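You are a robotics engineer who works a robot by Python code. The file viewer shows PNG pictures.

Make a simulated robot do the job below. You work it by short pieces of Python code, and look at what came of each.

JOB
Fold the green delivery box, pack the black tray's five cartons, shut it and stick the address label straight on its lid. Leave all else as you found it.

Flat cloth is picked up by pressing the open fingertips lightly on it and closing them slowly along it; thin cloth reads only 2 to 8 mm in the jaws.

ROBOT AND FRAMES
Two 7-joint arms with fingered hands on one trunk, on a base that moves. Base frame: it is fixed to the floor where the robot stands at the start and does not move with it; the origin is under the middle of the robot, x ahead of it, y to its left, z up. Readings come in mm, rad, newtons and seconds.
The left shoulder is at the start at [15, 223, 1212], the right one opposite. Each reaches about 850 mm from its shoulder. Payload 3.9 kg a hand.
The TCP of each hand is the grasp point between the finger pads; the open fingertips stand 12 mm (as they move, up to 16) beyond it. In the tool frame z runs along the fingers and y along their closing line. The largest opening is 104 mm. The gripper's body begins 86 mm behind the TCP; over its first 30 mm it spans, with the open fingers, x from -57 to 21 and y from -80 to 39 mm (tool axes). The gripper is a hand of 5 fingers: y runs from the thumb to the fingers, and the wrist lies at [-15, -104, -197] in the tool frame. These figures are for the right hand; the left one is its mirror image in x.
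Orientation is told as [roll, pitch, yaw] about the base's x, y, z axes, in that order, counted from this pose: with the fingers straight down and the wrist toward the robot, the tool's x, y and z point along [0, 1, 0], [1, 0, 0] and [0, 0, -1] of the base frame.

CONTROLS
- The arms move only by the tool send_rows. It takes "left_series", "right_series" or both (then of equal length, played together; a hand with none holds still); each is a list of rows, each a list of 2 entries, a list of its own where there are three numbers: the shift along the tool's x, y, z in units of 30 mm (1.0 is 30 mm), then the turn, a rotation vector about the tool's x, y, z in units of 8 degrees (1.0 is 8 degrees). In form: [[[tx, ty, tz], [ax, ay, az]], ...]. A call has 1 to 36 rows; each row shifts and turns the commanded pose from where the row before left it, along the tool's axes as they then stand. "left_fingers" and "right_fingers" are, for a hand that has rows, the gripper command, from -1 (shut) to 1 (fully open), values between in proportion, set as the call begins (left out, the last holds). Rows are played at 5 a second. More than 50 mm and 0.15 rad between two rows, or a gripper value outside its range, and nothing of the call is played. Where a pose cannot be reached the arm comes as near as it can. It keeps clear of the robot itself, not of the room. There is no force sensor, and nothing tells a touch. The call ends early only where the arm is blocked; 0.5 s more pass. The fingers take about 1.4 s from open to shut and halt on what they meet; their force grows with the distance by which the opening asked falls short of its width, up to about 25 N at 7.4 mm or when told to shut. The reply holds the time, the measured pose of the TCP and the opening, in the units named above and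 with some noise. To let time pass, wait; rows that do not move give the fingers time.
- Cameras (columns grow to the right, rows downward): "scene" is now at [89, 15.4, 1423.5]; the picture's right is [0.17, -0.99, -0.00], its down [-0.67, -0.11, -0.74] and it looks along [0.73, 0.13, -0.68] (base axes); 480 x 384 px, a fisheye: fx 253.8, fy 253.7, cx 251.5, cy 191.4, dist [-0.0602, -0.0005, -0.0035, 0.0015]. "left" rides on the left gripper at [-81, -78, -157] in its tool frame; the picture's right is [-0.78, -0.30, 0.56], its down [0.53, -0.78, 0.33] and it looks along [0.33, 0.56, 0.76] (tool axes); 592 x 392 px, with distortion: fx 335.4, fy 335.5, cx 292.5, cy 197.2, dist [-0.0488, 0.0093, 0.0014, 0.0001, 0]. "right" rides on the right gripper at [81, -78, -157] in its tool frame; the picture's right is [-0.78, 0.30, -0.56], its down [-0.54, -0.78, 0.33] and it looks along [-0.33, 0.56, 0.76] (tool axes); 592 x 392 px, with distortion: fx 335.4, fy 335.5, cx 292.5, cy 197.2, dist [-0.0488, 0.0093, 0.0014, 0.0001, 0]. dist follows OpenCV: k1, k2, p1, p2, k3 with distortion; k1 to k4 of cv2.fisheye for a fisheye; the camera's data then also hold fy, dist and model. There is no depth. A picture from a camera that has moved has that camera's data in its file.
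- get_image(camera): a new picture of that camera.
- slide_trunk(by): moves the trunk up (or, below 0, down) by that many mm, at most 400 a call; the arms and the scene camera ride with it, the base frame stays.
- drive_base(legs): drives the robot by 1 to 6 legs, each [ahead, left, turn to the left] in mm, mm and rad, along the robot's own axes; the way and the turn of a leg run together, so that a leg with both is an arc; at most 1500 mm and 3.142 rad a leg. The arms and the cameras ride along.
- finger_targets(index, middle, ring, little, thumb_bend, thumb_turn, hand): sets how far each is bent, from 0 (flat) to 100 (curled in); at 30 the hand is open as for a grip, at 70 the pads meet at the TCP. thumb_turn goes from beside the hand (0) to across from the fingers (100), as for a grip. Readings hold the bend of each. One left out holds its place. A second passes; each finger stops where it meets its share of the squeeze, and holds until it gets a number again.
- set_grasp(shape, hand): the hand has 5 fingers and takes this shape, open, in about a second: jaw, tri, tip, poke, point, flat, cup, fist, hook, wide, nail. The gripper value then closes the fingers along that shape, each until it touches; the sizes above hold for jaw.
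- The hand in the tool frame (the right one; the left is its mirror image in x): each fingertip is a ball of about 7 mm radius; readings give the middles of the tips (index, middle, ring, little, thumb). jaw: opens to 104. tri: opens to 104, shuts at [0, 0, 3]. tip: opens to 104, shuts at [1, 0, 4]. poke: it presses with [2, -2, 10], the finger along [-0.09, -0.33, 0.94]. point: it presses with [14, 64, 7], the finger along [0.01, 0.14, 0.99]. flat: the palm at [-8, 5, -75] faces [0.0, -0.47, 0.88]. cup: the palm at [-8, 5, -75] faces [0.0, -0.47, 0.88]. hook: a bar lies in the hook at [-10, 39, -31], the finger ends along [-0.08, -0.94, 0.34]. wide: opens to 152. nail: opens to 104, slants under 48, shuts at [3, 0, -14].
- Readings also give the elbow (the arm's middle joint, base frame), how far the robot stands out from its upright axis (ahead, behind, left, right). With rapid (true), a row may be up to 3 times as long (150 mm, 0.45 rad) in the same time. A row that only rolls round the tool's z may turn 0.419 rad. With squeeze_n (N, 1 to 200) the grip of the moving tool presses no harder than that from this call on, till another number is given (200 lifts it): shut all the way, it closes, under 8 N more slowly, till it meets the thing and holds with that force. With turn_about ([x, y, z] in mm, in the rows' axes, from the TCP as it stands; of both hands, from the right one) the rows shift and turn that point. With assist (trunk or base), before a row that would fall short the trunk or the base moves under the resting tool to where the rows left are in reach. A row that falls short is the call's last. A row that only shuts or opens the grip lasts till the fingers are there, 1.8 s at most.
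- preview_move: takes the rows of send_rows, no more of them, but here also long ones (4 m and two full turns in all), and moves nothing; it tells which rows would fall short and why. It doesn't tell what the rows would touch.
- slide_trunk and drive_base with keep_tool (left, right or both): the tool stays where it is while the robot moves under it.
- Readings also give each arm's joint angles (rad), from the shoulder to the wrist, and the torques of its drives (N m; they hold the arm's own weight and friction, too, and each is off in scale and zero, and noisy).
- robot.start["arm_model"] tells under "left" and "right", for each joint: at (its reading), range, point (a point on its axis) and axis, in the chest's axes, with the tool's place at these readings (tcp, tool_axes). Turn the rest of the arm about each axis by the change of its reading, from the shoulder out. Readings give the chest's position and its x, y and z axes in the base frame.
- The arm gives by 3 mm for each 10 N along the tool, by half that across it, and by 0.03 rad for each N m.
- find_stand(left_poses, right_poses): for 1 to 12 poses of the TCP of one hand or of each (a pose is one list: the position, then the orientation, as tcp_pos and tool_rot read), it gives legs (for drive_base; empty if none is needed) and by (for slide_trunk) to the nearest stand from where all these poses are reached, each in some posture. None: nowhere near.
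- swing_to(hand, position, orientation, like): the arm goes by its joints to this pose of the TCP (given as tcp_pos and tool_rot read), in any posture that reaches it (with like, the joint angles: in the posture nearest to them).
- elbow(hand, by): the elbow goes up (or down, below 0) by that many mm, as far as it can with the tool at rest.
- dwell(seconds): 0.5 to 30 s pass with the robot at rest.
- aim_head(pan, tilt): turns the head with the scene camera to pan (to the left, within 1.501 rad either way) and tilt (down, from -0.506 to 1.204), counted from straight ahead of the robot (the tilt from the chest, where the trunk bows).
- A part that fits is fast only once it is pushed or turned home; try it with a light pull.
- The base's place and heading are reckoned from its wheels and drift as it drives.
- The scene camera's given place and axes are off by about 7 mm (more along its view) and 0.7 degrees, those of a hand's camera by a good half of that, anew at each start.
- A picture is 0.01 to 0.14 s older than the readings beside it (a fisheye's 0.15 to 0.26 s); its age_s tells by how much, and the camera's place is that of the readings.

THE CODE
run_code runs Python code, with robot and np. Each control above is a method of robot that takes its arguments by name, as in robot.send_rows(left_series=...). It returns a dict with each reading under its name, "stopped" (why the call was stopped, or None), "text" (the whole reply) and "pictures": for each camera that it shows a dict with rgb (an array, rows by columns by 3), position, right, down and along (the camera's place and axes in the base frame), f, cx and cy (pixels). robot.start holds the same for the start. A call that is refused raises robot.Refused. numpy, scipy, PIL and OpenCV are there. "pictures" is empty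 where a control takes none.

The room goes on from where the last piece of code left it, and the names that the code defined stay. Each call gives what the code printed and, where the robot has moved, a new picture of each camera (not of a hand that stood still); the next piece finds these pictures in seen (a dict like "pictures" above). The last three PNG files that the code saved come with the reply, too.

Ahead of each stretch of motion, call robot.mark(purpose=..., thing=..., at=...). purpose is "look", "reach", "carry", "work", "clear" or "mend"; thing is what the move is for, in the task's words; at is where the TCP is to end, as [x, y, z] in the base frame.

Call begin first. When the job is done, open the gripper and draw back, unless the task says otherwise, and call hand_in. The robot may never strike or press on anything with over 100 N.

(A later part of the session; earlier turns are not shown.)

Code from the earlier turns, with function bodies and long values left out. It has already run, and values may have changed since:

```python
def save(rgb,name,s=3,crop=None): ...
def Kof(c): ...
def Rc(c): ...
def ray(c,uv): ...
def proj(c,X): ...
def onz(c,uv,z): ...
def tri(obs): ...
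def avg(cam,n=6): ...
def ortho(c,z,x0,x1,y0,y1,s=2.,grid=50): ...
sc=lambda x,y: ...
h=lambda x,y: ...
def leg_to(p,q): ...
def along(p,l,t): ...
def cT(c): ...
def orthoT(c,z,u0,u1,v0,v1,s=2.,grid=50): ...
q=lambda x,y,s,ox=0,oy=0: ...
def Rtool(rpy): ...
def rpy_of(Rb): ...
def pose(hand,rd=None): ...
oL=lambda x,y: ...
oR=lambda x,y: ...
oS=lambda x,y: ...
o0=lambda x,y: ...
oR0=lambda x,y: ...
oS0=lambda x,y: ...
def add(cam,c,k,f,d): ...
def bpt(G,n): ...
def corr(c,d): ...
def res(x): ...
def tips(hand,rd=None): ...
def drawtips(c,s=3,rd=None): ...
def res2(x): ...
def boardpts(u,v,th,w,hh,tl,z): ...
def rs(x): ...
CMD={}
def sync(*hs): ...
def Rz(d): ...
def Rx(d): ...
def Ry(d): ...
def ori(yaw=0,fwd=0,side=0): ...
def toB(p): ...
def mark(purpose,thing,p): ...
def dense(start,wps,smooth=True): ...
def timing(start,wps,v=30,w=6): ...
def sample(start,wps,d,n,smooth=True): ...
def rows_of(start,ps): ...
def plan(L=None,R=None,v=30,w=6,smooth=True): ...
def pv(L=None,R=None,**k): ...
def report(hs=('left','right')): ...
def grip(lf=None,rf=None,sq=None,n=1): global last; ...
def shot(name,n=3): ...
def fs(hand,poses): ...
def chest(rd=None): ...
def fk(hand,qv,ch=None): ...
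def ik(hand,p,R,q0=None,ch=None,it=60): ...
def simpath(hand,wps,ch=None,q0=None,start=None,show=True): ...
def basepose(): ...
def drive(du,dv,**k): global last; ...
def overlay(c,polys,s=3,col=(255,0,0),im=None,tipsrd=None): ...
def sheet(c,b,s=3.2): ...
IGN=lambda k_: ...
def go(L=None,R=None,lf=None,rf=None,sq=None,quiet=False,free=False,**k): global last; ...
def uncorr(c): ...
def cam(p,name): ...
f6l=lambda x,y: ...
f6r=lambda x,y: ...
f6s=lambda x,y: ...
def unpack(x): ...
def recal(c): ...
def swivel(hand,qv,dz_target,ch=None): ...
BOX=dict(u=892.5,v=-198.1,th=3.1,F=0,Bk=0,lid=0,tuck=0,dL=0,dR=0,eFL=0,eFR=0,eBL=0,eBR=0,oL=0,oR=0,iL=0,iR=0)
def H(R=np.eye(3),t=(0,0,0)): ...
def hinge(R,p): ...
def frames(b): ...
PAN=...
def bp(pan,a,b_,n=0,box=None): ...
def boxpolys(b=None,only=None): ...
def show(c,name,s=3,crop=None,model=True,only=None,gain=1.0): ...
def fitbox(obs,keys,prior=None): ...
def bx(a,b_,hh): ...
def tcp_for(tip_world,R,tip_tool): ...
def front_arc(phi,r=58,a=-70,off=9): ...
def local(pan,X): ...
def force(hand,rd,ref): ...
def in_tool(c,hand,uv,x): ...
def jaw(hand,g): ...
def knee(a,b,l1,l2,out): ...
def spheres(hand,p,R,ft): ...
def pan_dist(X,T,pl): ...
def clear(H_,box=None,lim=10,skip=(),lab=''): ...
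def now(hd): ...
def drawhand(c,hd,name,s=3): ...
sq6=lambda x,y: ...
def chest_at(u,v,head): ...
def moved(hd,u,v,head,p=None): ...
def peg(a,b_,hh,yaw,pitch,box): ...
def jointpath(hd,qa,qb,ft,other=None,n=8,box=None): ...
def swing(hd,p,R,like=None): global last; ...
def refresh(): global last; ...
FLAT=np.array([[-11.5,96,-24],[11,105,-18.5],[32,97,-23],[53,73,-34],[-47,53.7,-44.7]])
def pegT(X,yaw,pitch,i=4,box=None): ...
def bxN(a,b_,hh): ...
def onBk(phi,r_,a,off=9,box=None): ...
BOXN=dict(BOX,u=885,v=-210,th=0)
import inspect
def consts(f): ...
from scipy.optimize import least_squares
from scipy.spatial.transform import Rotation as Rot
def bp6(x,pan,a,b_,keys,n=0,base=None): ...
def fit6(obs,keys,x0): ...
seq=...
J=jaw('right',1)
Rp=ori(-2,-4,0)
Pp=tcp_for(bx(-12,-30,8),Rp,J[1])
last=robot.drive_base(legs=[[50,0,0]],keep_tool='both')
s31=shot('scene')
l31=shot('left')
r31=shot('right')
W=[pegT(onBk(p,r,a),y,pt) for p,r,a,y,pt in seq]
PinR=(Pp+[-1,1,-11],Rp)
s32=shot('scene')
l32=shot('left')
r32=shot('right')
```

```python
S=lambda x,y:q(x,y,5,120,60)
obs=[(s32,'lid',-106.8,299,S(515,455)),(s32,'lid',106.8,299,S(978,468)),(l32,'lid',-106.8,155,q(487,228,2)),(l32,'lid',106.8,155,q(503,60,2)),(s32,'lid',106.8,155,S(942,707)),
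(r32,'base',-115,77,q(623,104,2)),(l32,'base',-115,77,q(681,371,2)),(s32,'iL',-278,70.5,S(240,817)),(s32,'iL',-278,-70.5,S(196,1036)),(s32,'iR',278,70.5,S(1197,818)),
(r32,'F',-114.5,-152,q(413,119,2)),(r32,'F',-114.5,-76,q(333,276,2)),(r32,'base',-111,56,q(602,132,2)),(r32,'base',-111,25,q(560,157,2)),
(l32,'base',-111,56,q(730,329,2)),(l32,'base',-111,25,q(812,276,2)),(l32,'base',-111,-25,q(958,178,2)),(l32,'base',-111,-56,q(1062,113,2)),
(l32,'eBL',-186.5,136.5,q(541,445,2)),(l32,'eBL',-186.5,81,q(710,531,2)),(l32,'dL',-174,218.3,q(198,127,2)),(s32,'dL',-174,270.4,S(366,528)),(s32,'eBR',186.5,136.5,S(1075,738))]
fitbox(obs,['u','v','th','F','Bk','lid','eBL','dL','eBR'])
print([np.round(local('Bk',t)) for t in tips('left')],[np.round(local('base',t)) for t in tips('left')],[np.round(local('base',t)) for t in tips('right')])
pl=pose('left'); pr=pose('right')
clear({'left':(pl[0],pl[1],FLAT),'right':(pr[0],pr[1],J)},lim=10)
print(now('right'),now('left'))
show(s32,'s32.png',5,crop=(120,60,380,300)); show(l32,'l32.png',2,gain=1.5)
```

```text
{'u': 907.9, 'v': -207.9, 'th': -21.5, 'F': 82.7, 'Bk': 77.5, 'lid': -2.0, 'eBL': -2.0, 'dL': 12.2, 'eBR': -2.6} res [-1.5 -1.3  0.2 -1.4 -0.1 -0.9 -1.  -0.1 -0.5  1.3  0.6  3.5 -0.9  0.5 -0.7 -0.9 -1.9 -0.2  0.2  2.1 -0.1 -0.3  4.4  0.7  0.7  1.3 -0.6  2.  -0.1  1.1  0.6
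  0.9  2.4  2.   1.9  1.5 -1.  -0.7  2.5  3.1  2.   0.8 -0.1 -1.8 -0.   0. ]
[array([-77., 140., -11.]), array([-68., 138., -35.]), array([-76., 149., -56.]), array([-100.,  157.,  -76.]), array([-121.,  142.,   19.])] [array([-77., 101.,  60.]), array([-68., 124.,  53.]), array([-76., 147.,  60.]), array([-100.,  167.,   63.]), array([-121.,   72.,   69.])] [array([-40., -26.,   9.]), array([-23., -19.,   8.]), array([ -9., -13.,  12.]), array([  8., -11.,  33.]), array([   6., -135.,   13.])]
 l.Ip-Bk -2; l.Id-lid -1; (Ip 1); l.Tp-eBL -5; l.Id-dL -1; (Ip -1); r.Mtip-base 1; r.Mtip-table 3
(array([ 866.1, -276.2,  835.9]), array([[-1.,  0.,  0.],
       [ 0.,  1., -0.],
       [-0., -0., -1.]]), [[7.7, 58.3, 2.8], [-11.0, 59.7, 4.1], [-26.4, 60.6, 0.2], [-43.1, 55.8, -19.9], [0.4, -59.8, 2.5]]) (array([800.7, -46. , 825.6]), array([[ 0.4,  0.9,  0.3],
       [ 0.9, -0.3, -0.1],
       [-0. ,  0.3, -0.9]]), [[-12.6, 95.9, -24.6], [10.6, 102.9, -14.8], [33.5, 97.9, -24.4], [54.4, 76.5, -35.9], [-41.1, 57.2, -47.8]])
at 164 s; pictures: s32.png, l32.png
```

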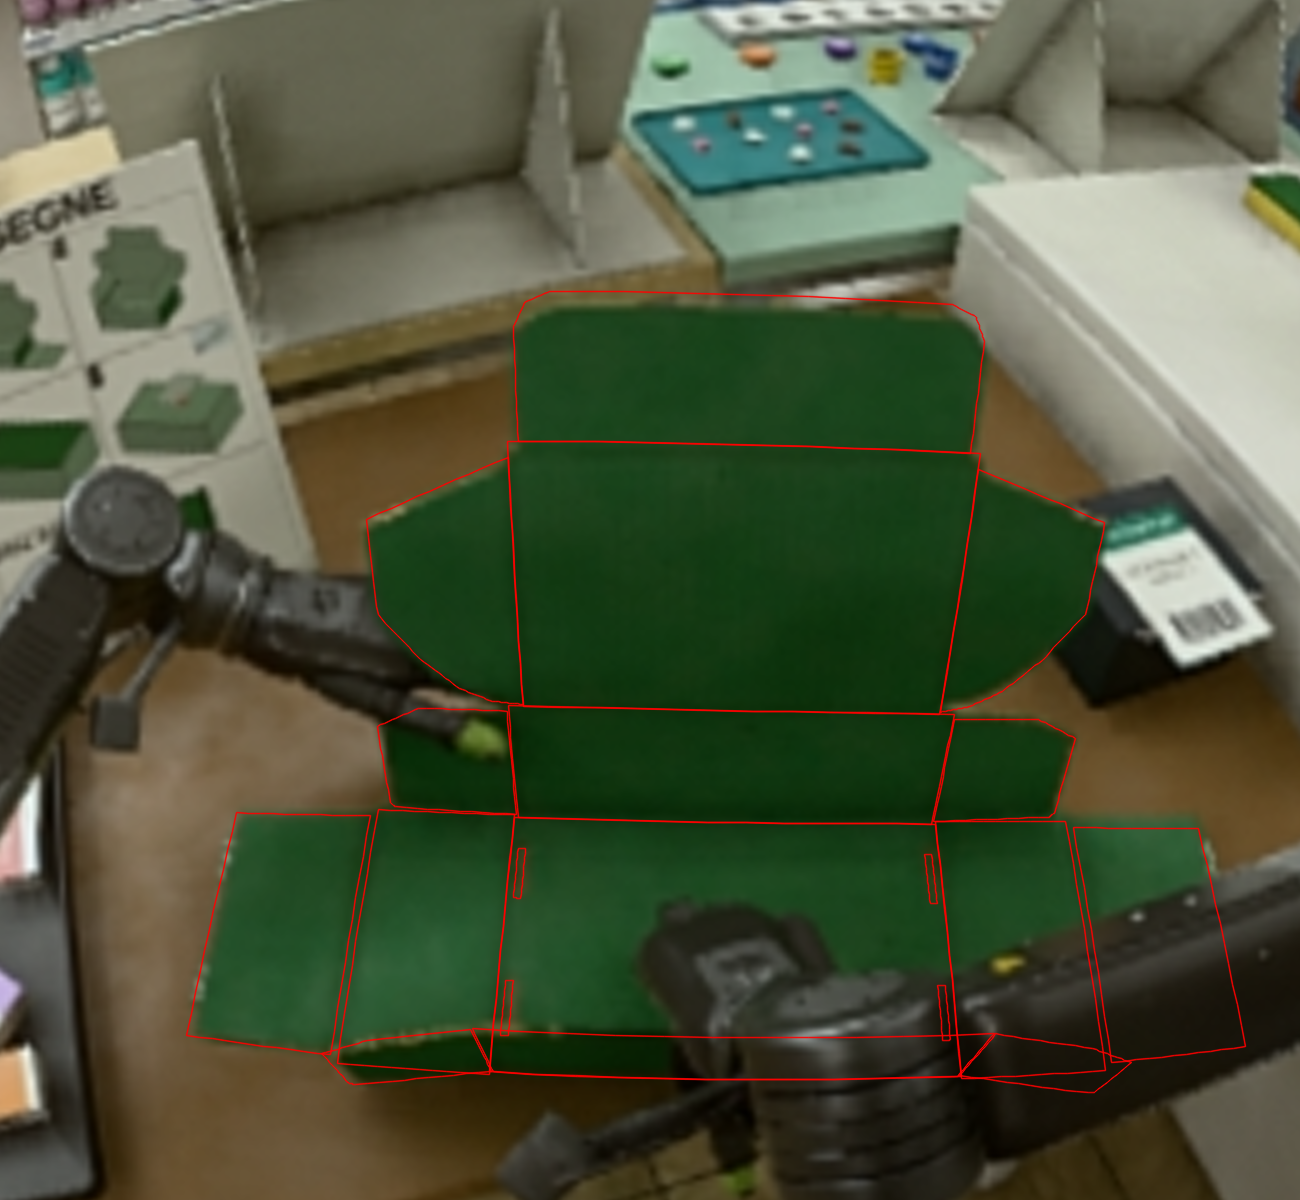

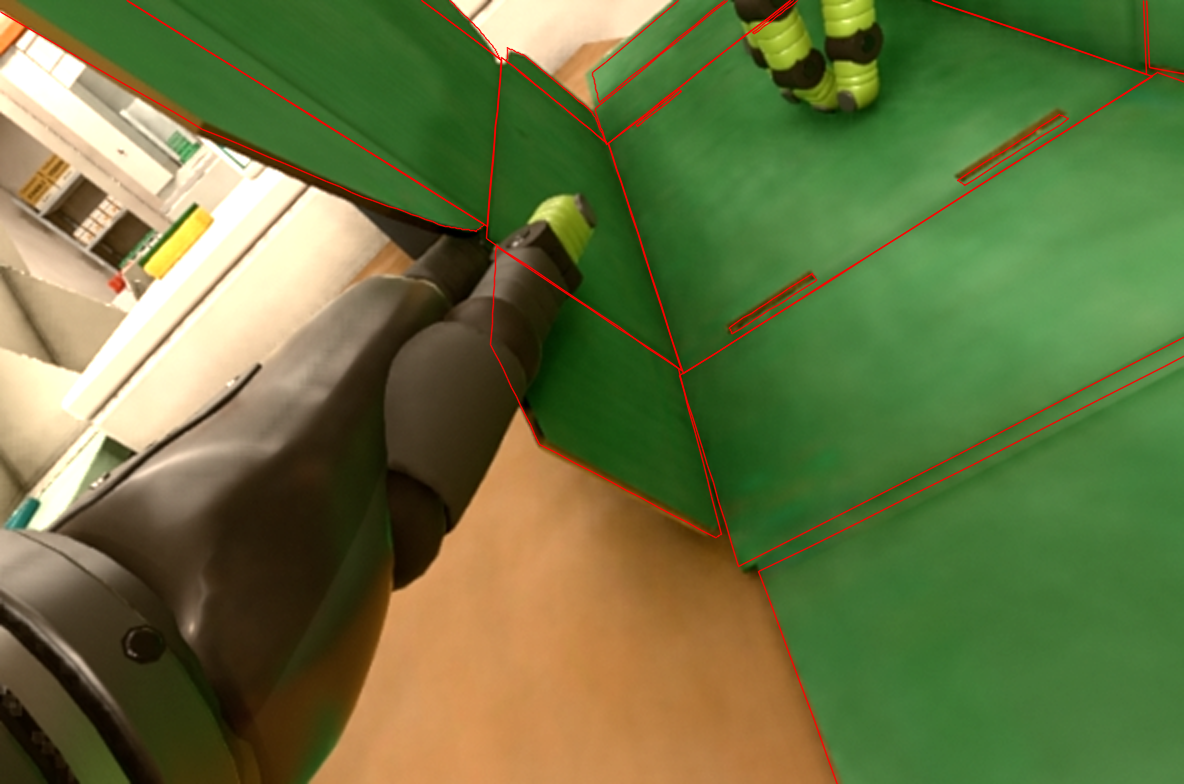

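```python
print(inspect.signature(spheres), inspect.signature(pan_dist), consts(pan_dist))
SS=spheres('left',pl[0],pl[1],FLAT)
print(type(SS),len(SS)); 
print(SS[0][:3] if len(SS)==2 else SS[:3]); 
S_,N_=SS
loc=(S_[:,:3]-pl[0])@pl[1]
for n,l_,r_ in zip(N_,loc,S_[:,3]): print(n,np.round(l_),r_,end=' | ')
```

```text
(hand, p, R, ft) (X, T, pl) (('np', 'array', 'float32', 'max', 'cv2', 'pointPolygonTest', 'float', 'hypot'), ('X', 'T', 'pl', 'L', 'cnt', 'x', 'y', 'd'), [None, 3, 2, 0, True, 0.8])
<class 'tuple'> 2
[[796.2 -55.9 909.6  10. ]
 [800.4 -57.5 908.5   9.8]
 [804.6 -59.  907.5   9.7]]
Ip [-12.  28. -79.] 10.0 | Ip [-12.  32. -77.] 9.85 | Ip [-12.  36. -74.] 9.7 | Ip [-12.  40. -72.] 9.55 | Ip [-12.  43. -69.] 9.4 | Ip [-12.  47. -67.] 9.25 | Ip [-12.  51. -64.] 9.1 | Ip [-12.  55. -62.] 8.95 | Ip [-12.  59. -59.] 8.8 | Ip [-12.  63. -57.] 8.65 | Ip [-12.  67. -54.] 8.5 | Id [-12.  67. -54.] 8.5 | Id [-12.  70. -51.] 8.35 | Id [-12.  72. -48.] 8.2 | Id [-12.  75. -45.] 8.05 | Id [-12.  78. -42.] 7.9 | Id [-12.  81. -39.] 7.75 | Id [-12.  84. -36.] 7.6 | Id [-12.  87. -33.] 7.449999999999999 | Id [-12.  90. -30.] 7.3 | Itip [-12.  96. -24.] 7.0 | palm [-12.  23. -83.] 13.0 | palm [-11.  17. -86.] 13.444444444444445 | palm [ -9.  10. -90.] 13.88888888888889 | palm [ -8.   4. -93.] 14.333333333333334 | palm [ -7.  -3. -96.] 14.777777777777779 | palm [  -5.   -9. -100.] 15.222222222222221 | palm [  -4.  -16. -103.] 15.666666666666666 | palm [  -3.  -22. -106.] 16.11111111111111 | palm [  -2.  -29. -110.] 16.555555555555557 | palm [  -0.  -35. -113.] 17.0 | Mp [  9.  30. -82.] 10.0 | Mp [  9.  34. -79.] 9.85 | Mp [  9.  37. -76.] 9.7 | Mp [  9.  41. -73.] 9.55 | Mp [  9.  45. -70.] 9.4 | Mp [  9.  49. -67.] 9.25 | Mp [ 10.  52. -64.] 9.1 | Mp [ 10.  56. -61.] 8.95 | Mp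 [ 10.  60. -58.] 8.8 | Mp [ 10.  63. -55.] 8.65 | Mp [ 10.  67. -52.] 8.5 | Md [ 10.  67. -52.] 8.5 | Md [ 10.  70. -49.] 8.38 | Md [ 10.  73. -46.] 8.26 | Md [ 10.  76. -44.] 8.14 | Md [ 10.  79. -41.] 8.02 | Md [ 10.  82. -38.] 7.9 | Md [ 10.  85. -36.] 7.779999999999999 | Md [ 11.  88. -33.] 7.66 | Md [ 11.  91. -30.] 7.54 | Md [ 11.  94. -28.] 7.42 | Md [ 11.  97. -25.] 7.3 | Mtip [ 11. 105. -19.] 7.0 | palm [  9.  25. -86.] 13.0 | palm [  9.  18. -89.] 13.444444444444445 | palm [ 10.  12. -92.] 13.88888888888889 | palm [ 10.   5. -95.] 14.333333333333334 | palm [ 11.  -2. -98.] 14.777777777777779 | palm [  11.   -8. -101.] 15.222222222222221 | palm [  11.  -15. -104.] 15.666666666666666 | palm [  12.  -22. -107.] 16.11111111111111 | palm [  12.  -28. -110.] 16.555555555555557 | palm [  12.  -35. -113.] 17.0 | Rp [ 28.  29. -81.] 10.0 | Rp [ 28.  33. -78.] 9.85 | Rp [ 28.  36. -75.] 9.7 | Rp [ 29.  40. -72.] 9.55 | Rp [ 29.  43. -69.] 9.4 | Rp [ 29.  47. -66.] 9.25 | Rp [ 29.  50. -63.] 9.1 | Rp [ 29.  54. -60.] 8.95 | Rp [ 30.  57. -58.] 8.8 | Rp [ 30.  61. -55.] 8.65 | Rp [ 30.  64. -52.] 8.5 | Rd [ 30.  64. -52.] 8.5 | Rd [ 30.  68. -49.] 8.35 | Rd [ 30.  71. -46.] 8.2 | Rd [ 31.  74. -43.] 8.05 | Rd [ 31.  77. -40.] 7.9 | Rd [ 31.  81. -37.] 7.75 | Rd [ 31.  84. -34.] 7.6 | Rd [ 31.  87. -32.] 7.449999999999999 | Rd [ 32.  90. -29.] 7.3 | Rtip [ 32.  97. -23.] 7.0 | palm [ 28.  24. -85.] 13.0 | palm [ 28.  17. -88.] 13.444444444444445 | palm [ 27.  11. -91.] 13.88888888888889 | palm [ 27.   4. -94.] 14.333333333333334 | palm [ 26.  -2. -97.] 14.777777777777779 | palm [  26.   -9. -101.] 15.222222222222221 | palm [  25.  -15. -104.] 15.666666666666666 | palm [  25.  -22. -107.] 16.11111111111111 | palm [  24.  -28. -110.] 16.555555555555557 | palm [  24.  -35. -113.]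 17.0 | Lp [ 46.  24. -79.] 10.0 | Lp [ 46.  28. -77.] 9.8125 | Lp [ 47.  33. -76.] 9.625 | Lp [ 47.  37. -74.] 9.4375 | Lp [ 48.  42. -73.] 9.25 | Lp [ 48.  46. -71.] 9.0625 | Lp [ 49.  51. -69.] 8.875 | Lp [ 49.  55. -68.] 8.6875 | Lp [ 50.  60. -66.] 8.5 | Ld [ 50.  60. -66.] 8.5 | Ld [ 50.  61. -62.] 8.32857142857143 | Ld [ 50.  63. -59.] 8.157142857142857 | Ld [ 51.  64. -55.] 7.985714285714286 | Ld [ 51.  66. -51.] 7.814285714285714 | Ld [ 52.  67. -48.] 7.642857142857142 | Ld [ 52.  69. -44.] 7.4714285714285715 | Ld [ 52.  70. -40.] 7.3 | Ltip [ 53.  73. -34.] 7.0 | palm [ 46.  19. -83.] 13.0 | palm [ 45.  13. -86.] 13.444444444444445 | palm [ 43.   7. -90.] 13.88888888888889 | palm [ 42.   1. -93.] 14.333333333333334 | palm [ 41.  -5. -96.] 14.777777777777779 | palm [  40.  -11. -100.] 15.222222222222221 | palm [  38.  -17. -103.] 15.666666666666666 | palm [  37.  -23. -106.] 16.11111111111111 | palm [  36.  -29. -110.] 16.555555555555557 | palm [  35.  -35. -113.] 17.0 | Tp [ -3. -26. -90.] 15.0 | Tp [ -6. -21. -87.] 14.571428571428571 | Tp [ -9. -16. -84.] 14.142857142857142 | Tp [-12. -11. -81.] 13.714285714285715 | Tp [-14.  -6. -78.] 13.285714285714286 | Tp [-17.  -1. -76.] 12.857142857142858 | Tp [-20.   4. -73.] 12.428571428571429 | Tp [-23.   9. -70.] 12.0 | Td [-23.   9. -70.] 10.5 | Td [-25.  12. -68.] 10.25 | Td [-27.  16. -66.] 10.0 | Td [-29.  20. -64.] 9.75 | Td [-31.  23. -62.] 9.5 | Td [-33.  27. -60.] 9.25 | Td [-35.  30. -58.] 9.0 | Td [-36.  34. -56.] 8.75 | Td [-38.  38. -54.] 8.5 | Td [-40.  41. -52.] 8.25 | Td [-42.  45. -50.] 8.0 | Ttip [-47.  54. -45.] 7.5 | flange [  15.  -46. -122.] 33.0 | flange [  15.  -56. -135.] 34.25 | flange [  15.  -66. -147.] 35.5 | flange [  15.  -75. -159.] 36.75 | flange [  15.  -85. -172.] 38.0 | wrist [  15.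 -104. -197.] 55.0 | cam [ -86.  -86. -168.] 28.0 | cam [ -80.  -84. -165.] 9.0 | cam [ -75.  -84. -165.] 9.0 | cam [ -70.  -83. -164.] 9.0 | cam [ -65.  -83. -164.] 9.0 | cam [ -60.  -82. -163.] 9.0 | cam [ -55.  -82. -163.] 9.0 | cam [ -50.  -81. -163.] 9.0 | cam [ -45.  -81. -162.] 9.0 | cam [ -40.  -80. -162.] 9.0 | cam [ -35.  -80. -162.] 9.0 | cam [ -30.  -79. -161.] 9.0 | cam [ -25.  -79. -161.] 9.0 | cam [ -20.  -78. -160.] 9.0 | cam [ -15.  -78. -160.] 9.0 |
at 164 s; pictures: none, as the robot has not moved
```

```python
def pdist(X,T,poly):
    L=(X-T[:3,3])@T[:3,:3]; P=np.array(poly,float); A=P; B=np.roll(P,-1,0); E=B-A
    D=L[:,None,:2]-A[None]; t=np.clip((D*E).sum(-1)/(E*E).sum(-1),0,1)
    de=np.linalg.norm(D-t[...,None]*E,axis=-1).min(1)
    cr=E[None,:,0]*D[...,1]-E[None,:,1]*D[...,0]
    ins=(cr>=0).all(1)|(cr<=0).all(1)
    return np.hypot(np.where(ins,0,de),L[:,2])-0.8, L
def locS(hd,ft):
    S_,N_=spheres(hd,np.zeros(3),np.eye(3),ft); return S_[:,:3].copy(),S_[:,3].copy(),np.array(N_)
def gaps(LS,p,R,box,pans=None):
    X=LS[0]@R.T+p; T=frames(box); out={}
    for k in (pans or PAN):
        d,L=pdist(X,T[k],PAN[k]); d=d-LS[1]; i=d.argmin(); out[k]=(round(float(d[i]),1),str(LS[2][i]),round(float(L[i,2])))
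    return out
LF=locS('left',FLAT)
def rotv(v): return Rot.from_rotvec(np.radians(v)).as_matrix()
T0=frames(BOX)['base']; ax=T0[:3,0]
res=[];Rprev=pl[1]
for phi,r_,lid in [(90,63,0),(105,61,0),(120,59,-3),(132,57,-12),(141,56,-22)]:
    b=dict(BOX,Bk=phi,lid=lid); T=frames(b)
    tgt=onBk(phi,r_,-76,9.5,box=BOX)
    Rn=rotv(ax*(phi-77.5)*0.4)@pl[1]
    def f(x):
        R_=rotv(x[3:])@Rn; p=tcp_for(tgt+x[:3],R_,FLAT[0]); X=LF[0]@R_.T+p
        r=[x[:3]@T['Bk'][:3,:3]*[0.15,0.5,1.0], x[3:]*0.12]
        for k,m in (('eBL',4),('Bk',0),('lid',2),('dL',-1),('oL',8),('iL',8)):
            d,L=pdist(X,T[k],PAN[k]); r.append([max(0,m-(d-LF[1]).min())*(1.0 if k!='dL' else .4)])
        return np.concatenate(r)
    s=least_squares(f,np.zeros(6),diff_step=1e-2,x_scale=3); x=s.x
    R_=rotv(x[3:])@Rn; p=tcp_for(tgt+x[:3],R_,FLAT[0]); res.append((p,R_))
    print(phi,np.round(x),gaps(LF,p,R_,b,['eBL','Bk','lid','dL','oL']))
simpath('left',res)
print(gaps(LF,pl[0],pl[1],BOX,['eBL','Bk','lid','dL','oL']))
```

```text
90 [-0.  0.  0. -1. 10. -3.] {'eBL': (3.9, 'Td', 6), 'Bk': (1.8, 'Id', -11), 'lid': (1.8, 'Id', -11), 'dL': (1.8, 'Id', -11), 'oL': (67.8, 'Itip', 63)}
105 [-0.  0.  0.  0.  8.  2.] {'eBL': (3.9, 'Td', 7), 'Bk': (1.8, 'Itip', -10), 'lid': (1.9, 'Id', -11), 'dL': (1.9, 'Id', -11), 'oL': (59.8, 'Ttip', 68)}
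120 [-1.  0.  0.  2.  4.  6.] {'eBL': (3.8, 'Td', 10), 'Bk': (1.7, 'Itip', -10), 'lid': (2.1, 'Id', -11), 'dL': (2.3, 'Id', -11), 'oL': (46.1, 'Ttip', 54)}
132 [-2.  1.  0.  1.  3.  8.] {'eBL': (3.9, 'Tp', 6), 'Bk': (1.7, 'Itip', -9), 'lid': (3.8, 'Id', -13), 'dL': (3.9, 'Id', -13), 'oL': (34.8, 'Ttip', 43)}
141 [-2.  0.  0.  1.  2.  9.] {'eBL': (3.9, 'Tp', 4), 'Bk': (1.7, 'Itip', -9), 'lid': (5.2, 'Id', -14), 'dL': (5.2, 'Id', -14), 'oL': (25.8, 'Ttip', 34)}
left [790.7 -54.5 843.1] err 0/0 worst 0 elbow [ 482. -220. 1006.] wrist [ 669.   18. 1016.] q [0.8, 0.45, -0.67, 1.18, 1.56, -1.42, -1.3]
left [784.8 -69.4 841.6] err 0/0 worst 0 elbow [ 440. -249.  986.] wrist [ 646.  -28. 1012.] q [0.64, 0.55, -0.63, 1.44, 1.51, -1.25, -1.26]
left [780.1 -80.7 834.9] err 0/0 worst 0 elbow [ 410. -282.  971.] wrist [624. -69. 995.] q [0.49, 0.61, -0.57, 1.6, 1.47, -1.07, -1.31]
left [776.3 -88.8 827.8] err 0/0 worst 0 elbow [ 395. -302.  963.] wrist [613. -93. 981.] q [0.39, 0.63, -0.54, 1.68, 1.45, -0.96, -1.35]
left [774.6 -93.5 822.4] err 0/0 worst 0 elbow [ 387. -316.  958.] wrist [ 607. -109.  971.] q [0.33, 0.64, -0.52, 1.72, 1.43, -0.89, -1.4]
{'eBL': (-5.6, 'Tp', 5), 'Bk': (-1.2, 'Ip', -8), 'lid': (-0.1, 'Id', -9), 'dL': (-0.0, 'Id', -9), 'oL': (56.3, 'Ttip', 65)}
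at 164 s; pictures: none, as the robot has not moved
```

```python
CMD['right']=(np.array([866.2,-277.3,832.9]),ori(-2,-2.2,0))
mark('work','hold the box floor down',[866,-278,826])
go(R=[(np.array([866.2,-279,827]),ori(-2,-4,0),3)])
print(now('right')[2])
```

```text
right at [ 865.6 -275.6  835.2] err [-0.6  3.4  8.2] rot err [ 2.2  0.  -0.1] w 103.6 elbow [1172.8 -427.8 1073.5] tq [8.94, 1.74, 1.82, 0.49, 1.27, -0.25, 0.0]
[[7.7, 58.3, 2.8], [-10.6, 59.2, 3.2], [-26.4, 60.6, 0.2], [-43.1, 55.8, -19.9], [-0.4, -58.5, 2.4]]
at 165 s; pictures: scene, left
```

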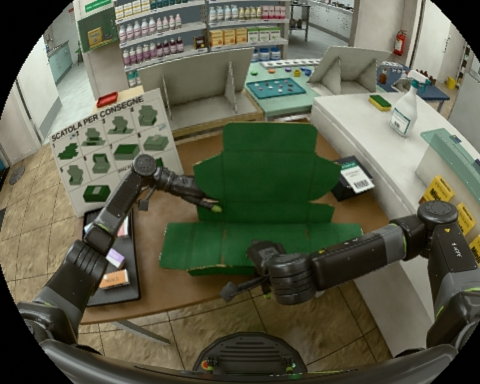

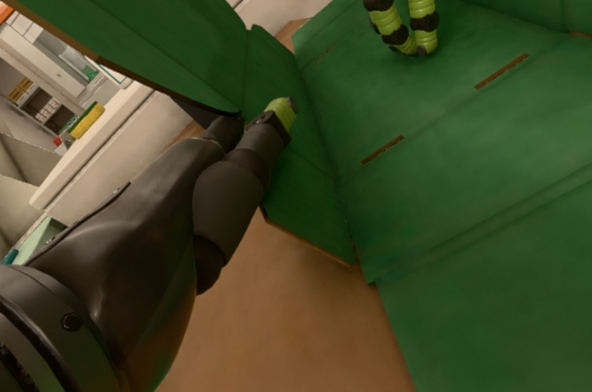

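```python
mark('work','over-fold the back wall',res[2][0])
go(L=res[:3],R=[(np.array([866.2,-279,825]),ori(-2,-4,0),2)],v=8,w=3)
s33=shot('scene'); l33=shot('left'); r33=shot('right')
BOX.update(Bk=120,lid=0)
show(s33,'s33.png',5,crop=(120,100,380,320),gain=1.3); show(l33,'l33.png',2,gain=1.5); show(r33,'r33.png',2,gain=1.5)
print(now('left')[2])
```

```text
left at [781.2 -81.5 837.6] err [ 1.2 -0.9  2.7] rot err [-0.4  0.1  0.4] w 95.9 elbow [ 405.8 -276.2  975.9] tq [10.73, 6.35, 3.96, 4.18, 0.76, -0.05, -0.06]
right at [ 865.7 -275.9  835.2] err [-0.5  3.1 10.2] rot err [ 3.  -0.1  0.1] w 103.7 elbow [1170.7 -426.3 1072.9] tq [7.1, 2.78, -0.93, 0.35, 2.17, -0.38, -0.06]
[[-11.8, 97.6, -25.8], [10.6, 102.9, -14.8], [33.5, 97.9, -24.4], [54.4, 76.5, -35.9], [-41.1, 57.2, -47.8]]
at 168 s; pictures: scene, left, s33.png, l33.png, r33.png
```

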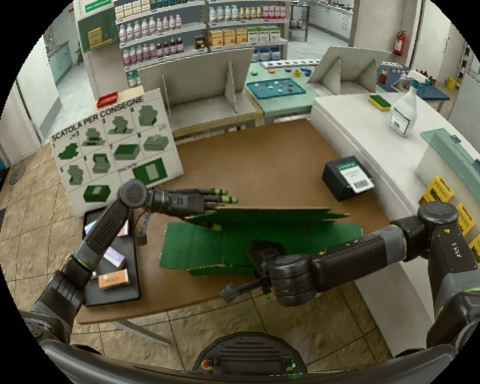

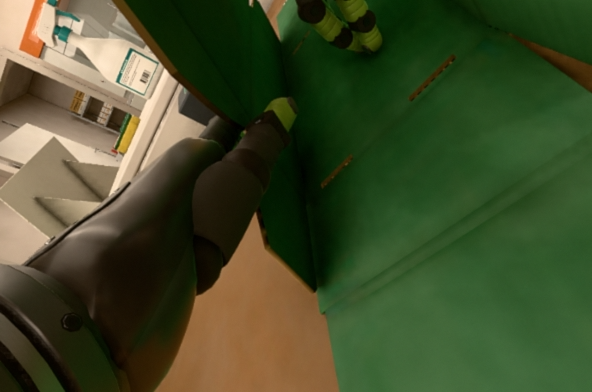

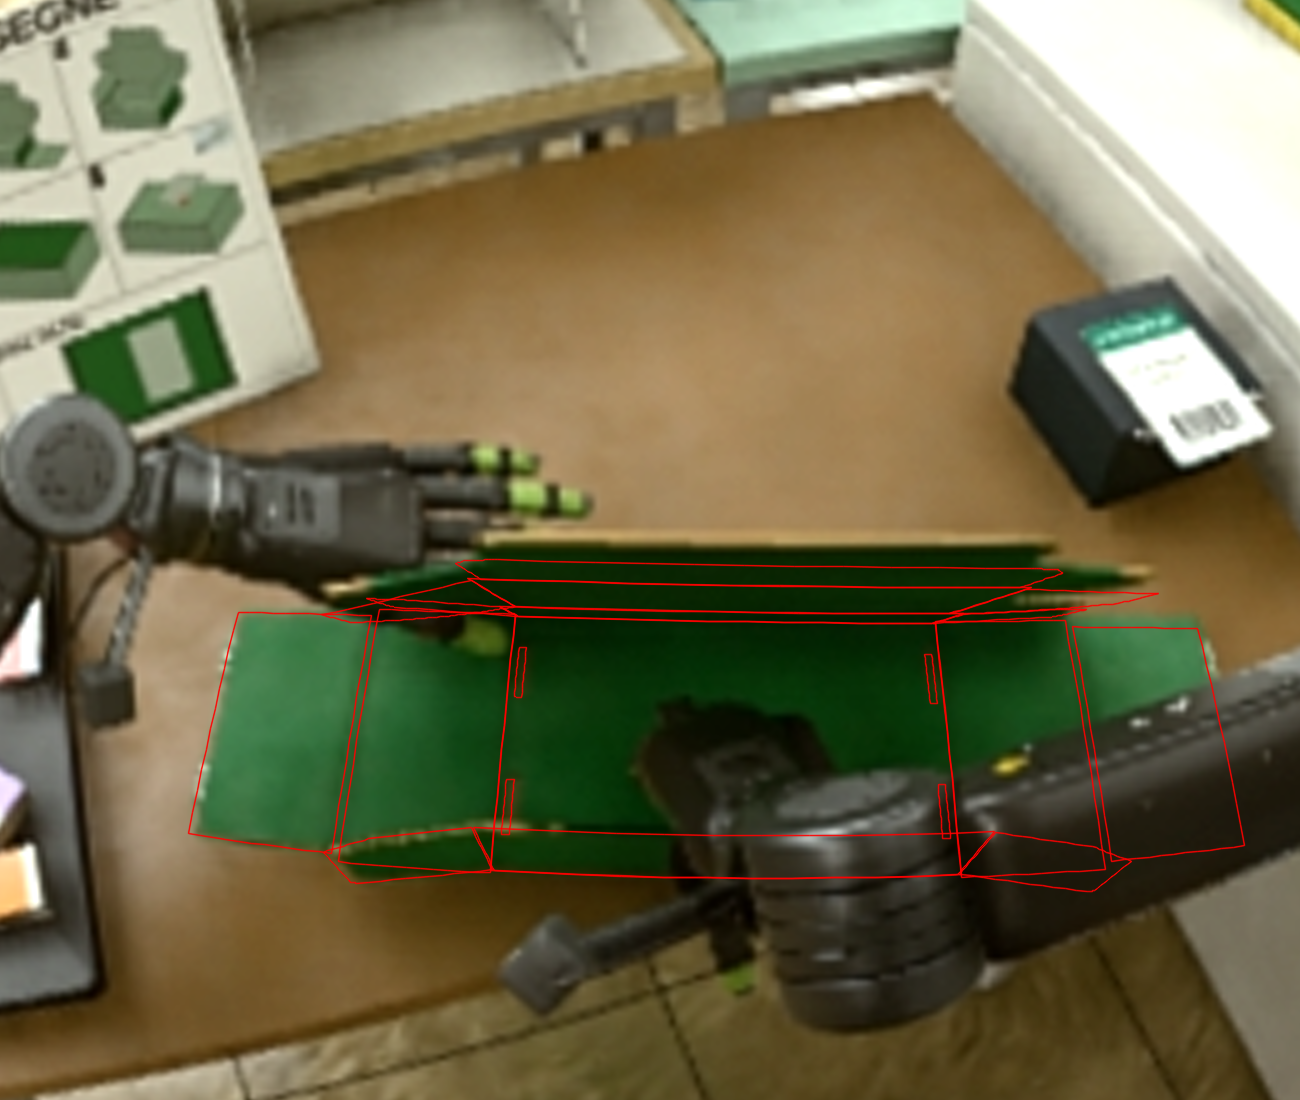

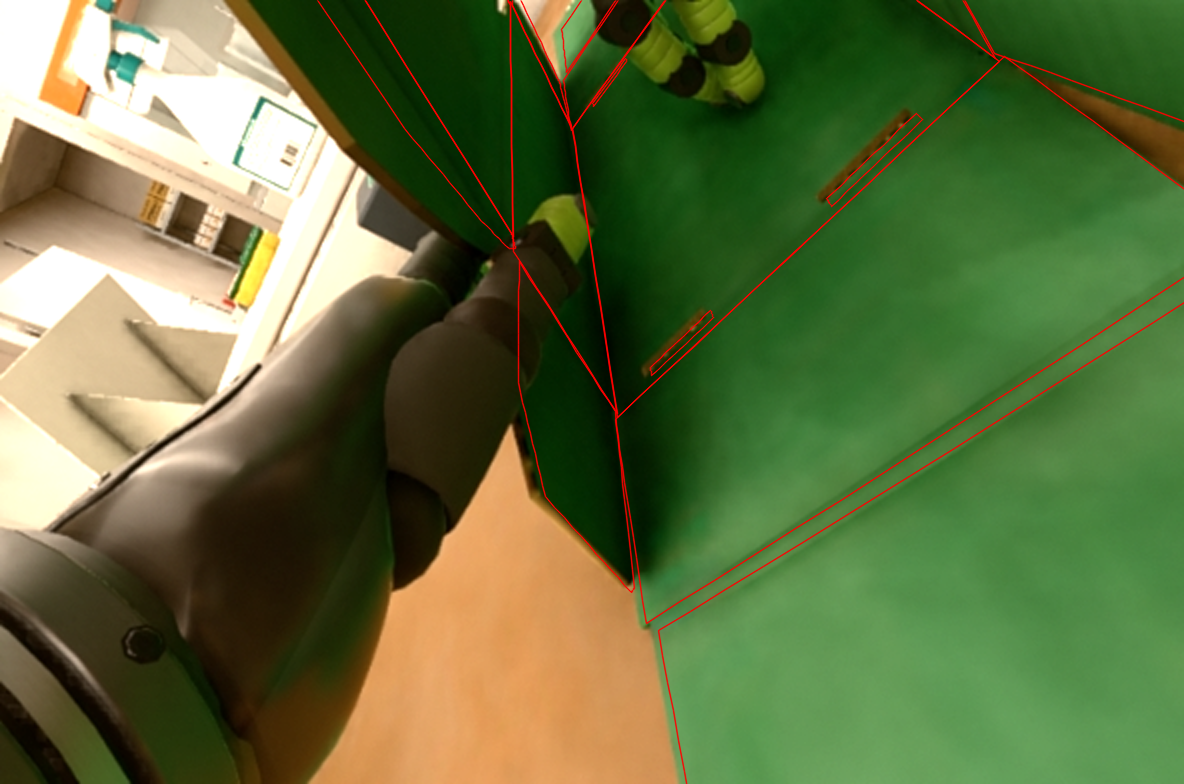

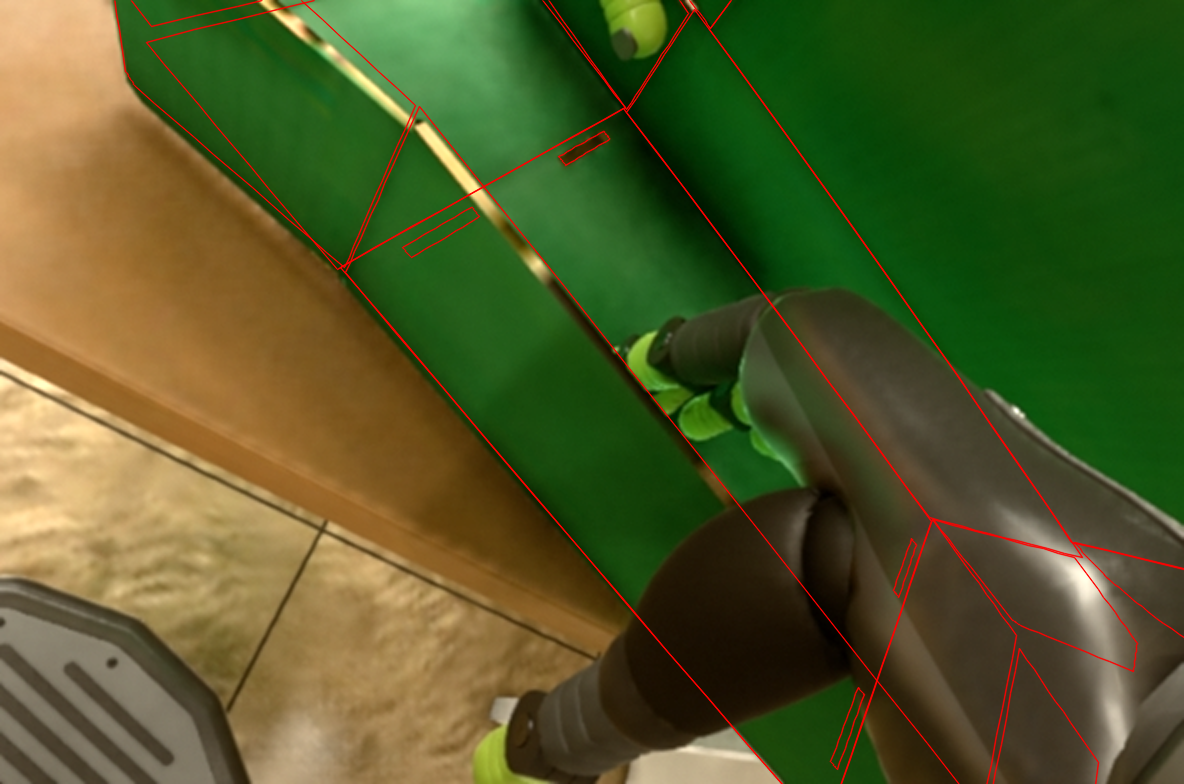

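```python
refL=dict(last)
R5=rotv(ax*2)@res[4][1]; w5=(tcp_for(onBk(146,55,-78,9.5,box=BOX),R5,FLAT[0]),R5)
mark('work','over-fold the back wall',w5[0])
go(L=res[3:]+[w5],v=6,w=3)
print(force('left',last,refL))
s34=shot('scene'); l34=shot('left'); r34=shot('right')
BOX.update(Bk=140,lid=-8)
show(s34,'s34.png',5,crop=(120,130,380,350),gain=1.3); show(l34,'l34.png',2,gain=1.5); show(r34,'r34.png',2,gain=1.5)
print(now('left')[2]); report()
```

```text
left at [775.6 -93.7 824.5] err [1.4 0.8 5.6] rot err [-1.1 -0.6  0.8] w 0.0 elbow [ 382.8 -317.7  960.4] tq [6.33, 6.51, 2.39, 3.28, -0.01, -0.65, -0.36]
Traceback (most recent call last):
  File "code98", line 6, in <module>
    print(force('left',last,refL))
          ~~~~~^^^^^^^^^^^^^^^^^^
  File "code42", line 5, in force
    dt=np.array(rd[hand+'_joint torques'])-ref; w_=np.array([1,1,1,1.3,3,3,3])
       ~~~~~~~~~~~~~~~~~~~~~~~~~~~~~~~~~~~^~~~
TypeError: unsupported operand type(s) for -: 'float' and 'dict'
at 169 s; pictures: scene, left
```

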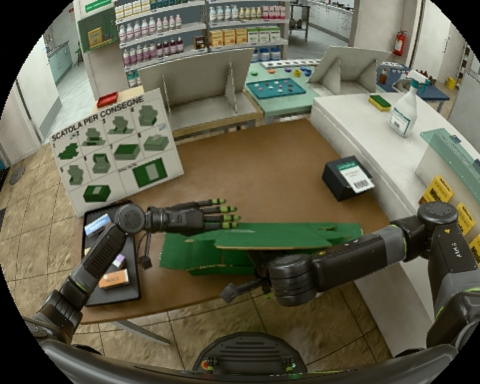

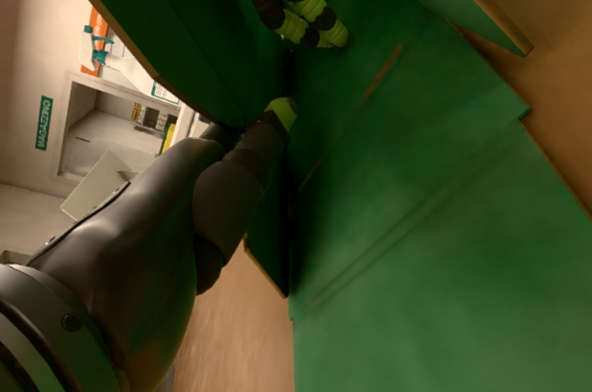

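```python
s34=shot('scene'); l34=shot('left'); r34=shot('right')
BOX.update(Bk=135,lid=-6,eBL=0)
show(s34,'s34.png',5,crop=(120,130,380,350),gain=1.3); show(l34,'l34.png',2,gain=1.8); show(r34,'r34.png',2,gain=1.8)
print(now('left')[2]); report(); print([np.round(local('base',t)) for t in tips('left')])
```

```text
[[-9.5, 97.0, -25.4], [10.6, 102.9, -14.8], [33.5, 97.9, -24.4], [54.4, 76.5, -35.9], [-41.1, 57.2, -47.8]]
left at [775.6 -93.7 824.5] err [1.4 0.8 5.6] rot err [-1.1 -0.6  0.8] w 0.0 elbow [ 382.8 -317.7  960.4] tq [6.33, 6.51, 2.39, 3.28, -0.01, -0.65, -0.36]
right at [ 866.1 -274.8  835.1] err [-0.1  4.2 10.1] rot err [ 3.  -0.2  0.1] w 103.6 elbow [1170.7 -426.3 1072.9] tq [7.16, 2.26, -0.07, 0.81, 2.81, -0.21, -0.06]
[array([-77.,  40.,  48.]), array([-72.,  63.,  50.]), array([-83.,  78.,  67.]), array([-109.,   91.,   79.]), array([-116.,    1.,   42.])]
at 169 s; pictures: s34.png, l34.png, r34.png
```

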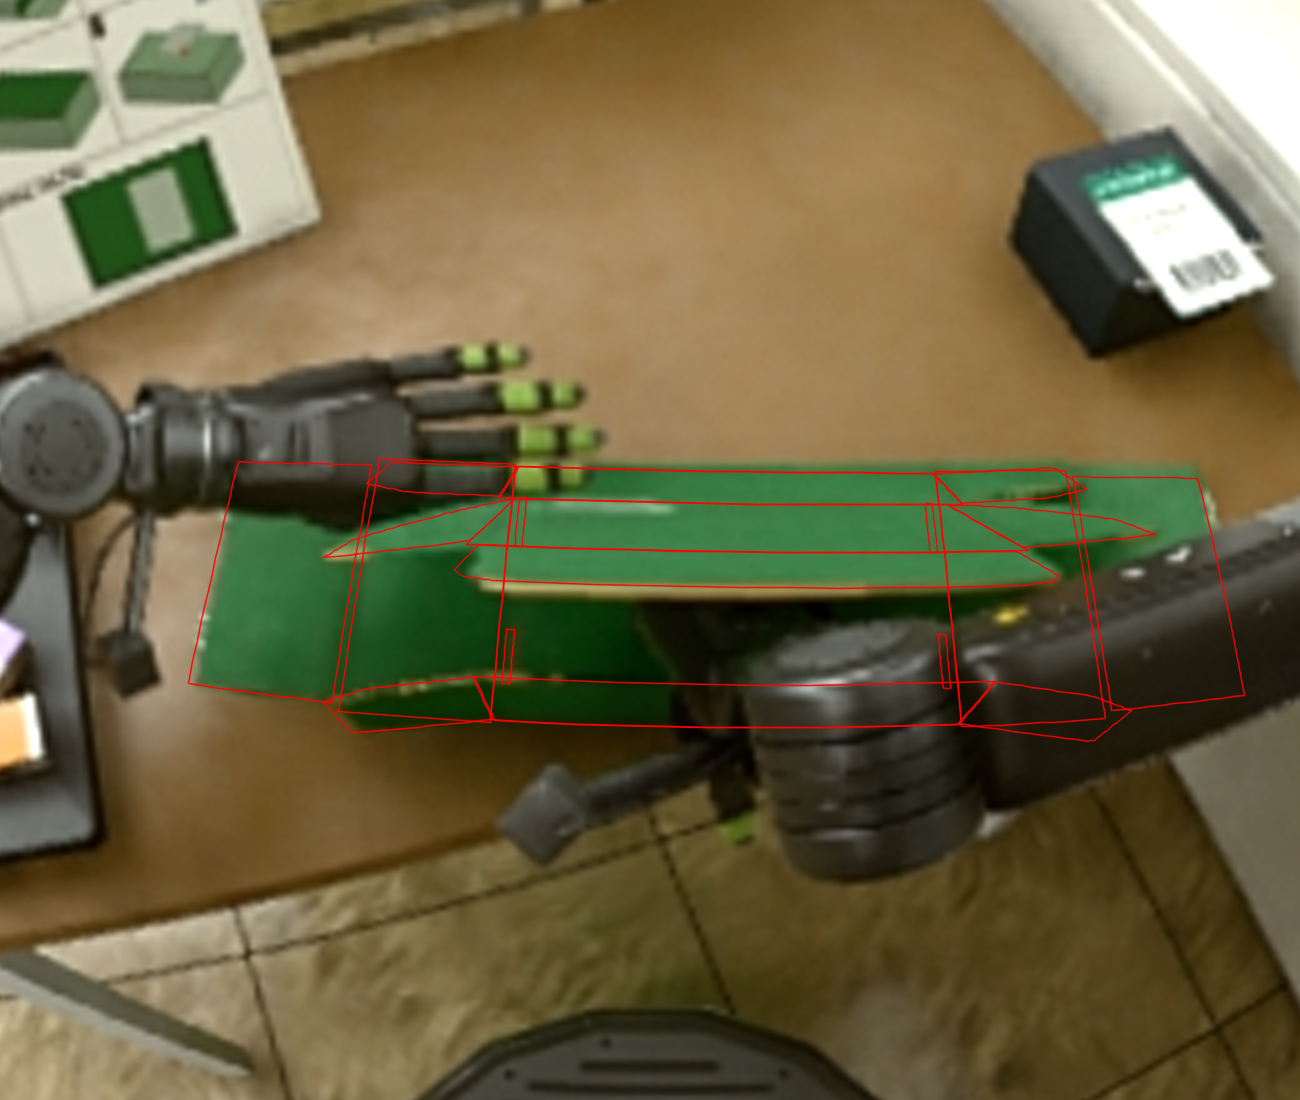

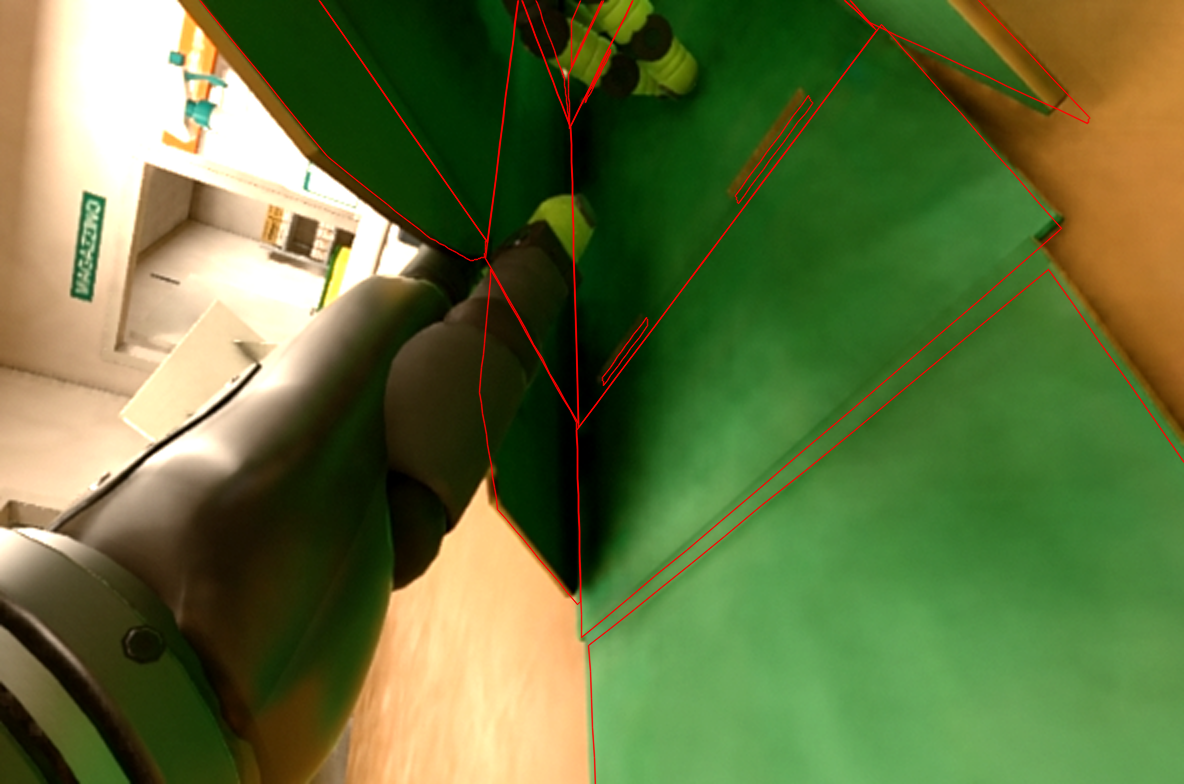

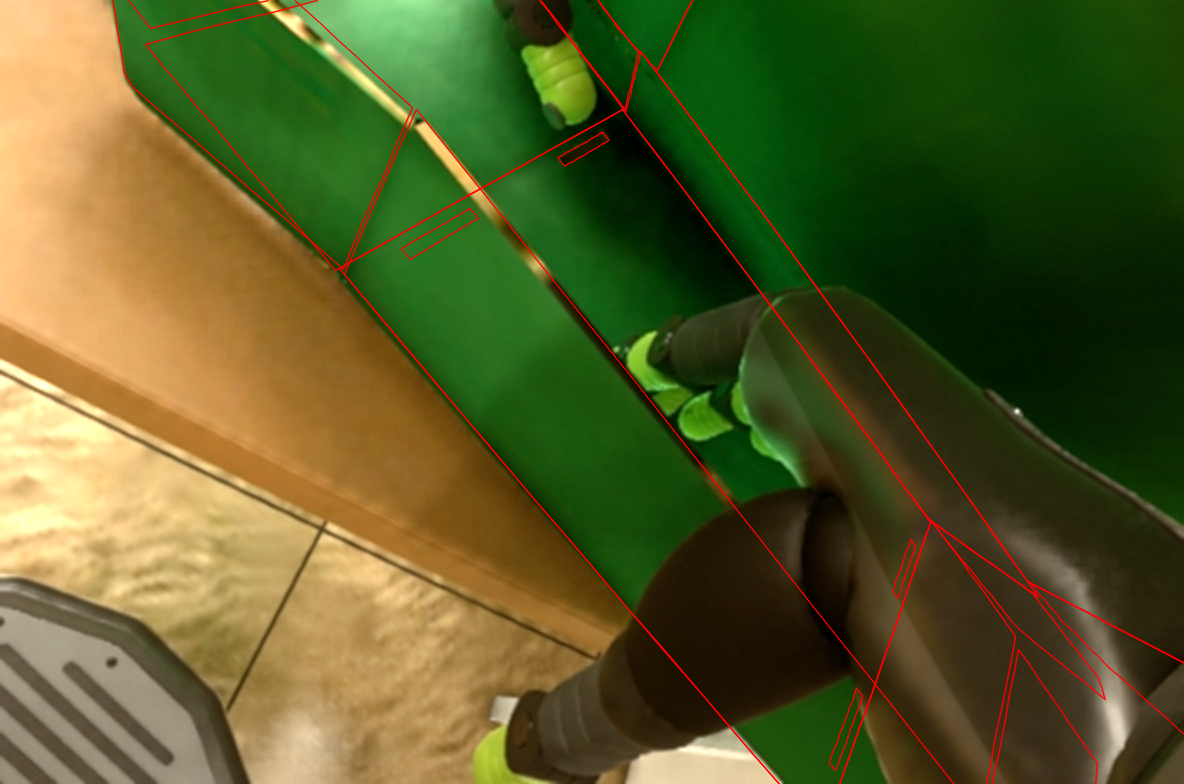

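```python
T0=frames(BOX)['base']
d=T0[:3,:3]@np.array([0,-5.5,-8.5])
w6=(w5[0]+d,w5[1])
mark('work','over-fold the back wall',w6[0])
go(L=[w6],v=4)
last=robot.dwell(seconds=3.0); report()
s35=shot('scene'); l35=shot('left')
BOX.update(Bk=141,lid=-16,eBL=0)
show(s35,'s35.png',5,crop=(120,130,380,350),gain=1.3); show(l35,'l35.png',2,gain=1.8)
print(now('left')[2]); print([np.round(local('base',t)) for t in tips('left')])
```

```text
left at [774.1 -98.4 819.6] err [1.9 1.1 9.2] rot err [-1.5 -1.4  1.3] w 0.0 elbow [ 378.7 -324.3  959.2] tq [2.6, 7.82, -0.69, 1.76, -0.89, -2.15, -0.65]
left at [775.  -97.3 819.8] err [2.8 2.2 9.4] rot err [-1.6 -1.8  1.6] w 95.7 elbow [ 378.8 -323.7  958.4] tq [1.31, 8.73, -1.37, 1.2, -1.18, -2.62, -0.82]
right at [ 865.2 -273.6  835.5] err [-1.   5.4 10.5] rot err [ 3.  -0.2  0.1] w 103.7 elbow [1170.7 -426.3 1072.9] tq [6.46, 2.48, -1.74, 1.15, 3.3, -0.38, -0.07]
[[-11.6, 96.5, -24.5], [10.6, 102.9, -14.8], [33.5, 97.9, -24.4], [54.4, 76.5, -35.9], [-41.1, 57.2, -47.8]]
[array([-77.,  36.,  44.]), array([-72.,  60.,  47.]), array([-84.,  76.,  64.]), array([-111.,   88.,   76.]), array([-115.,   -2.,   38.])]
at 174 s; pictures: scene, left, s35.png, l35.png
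```

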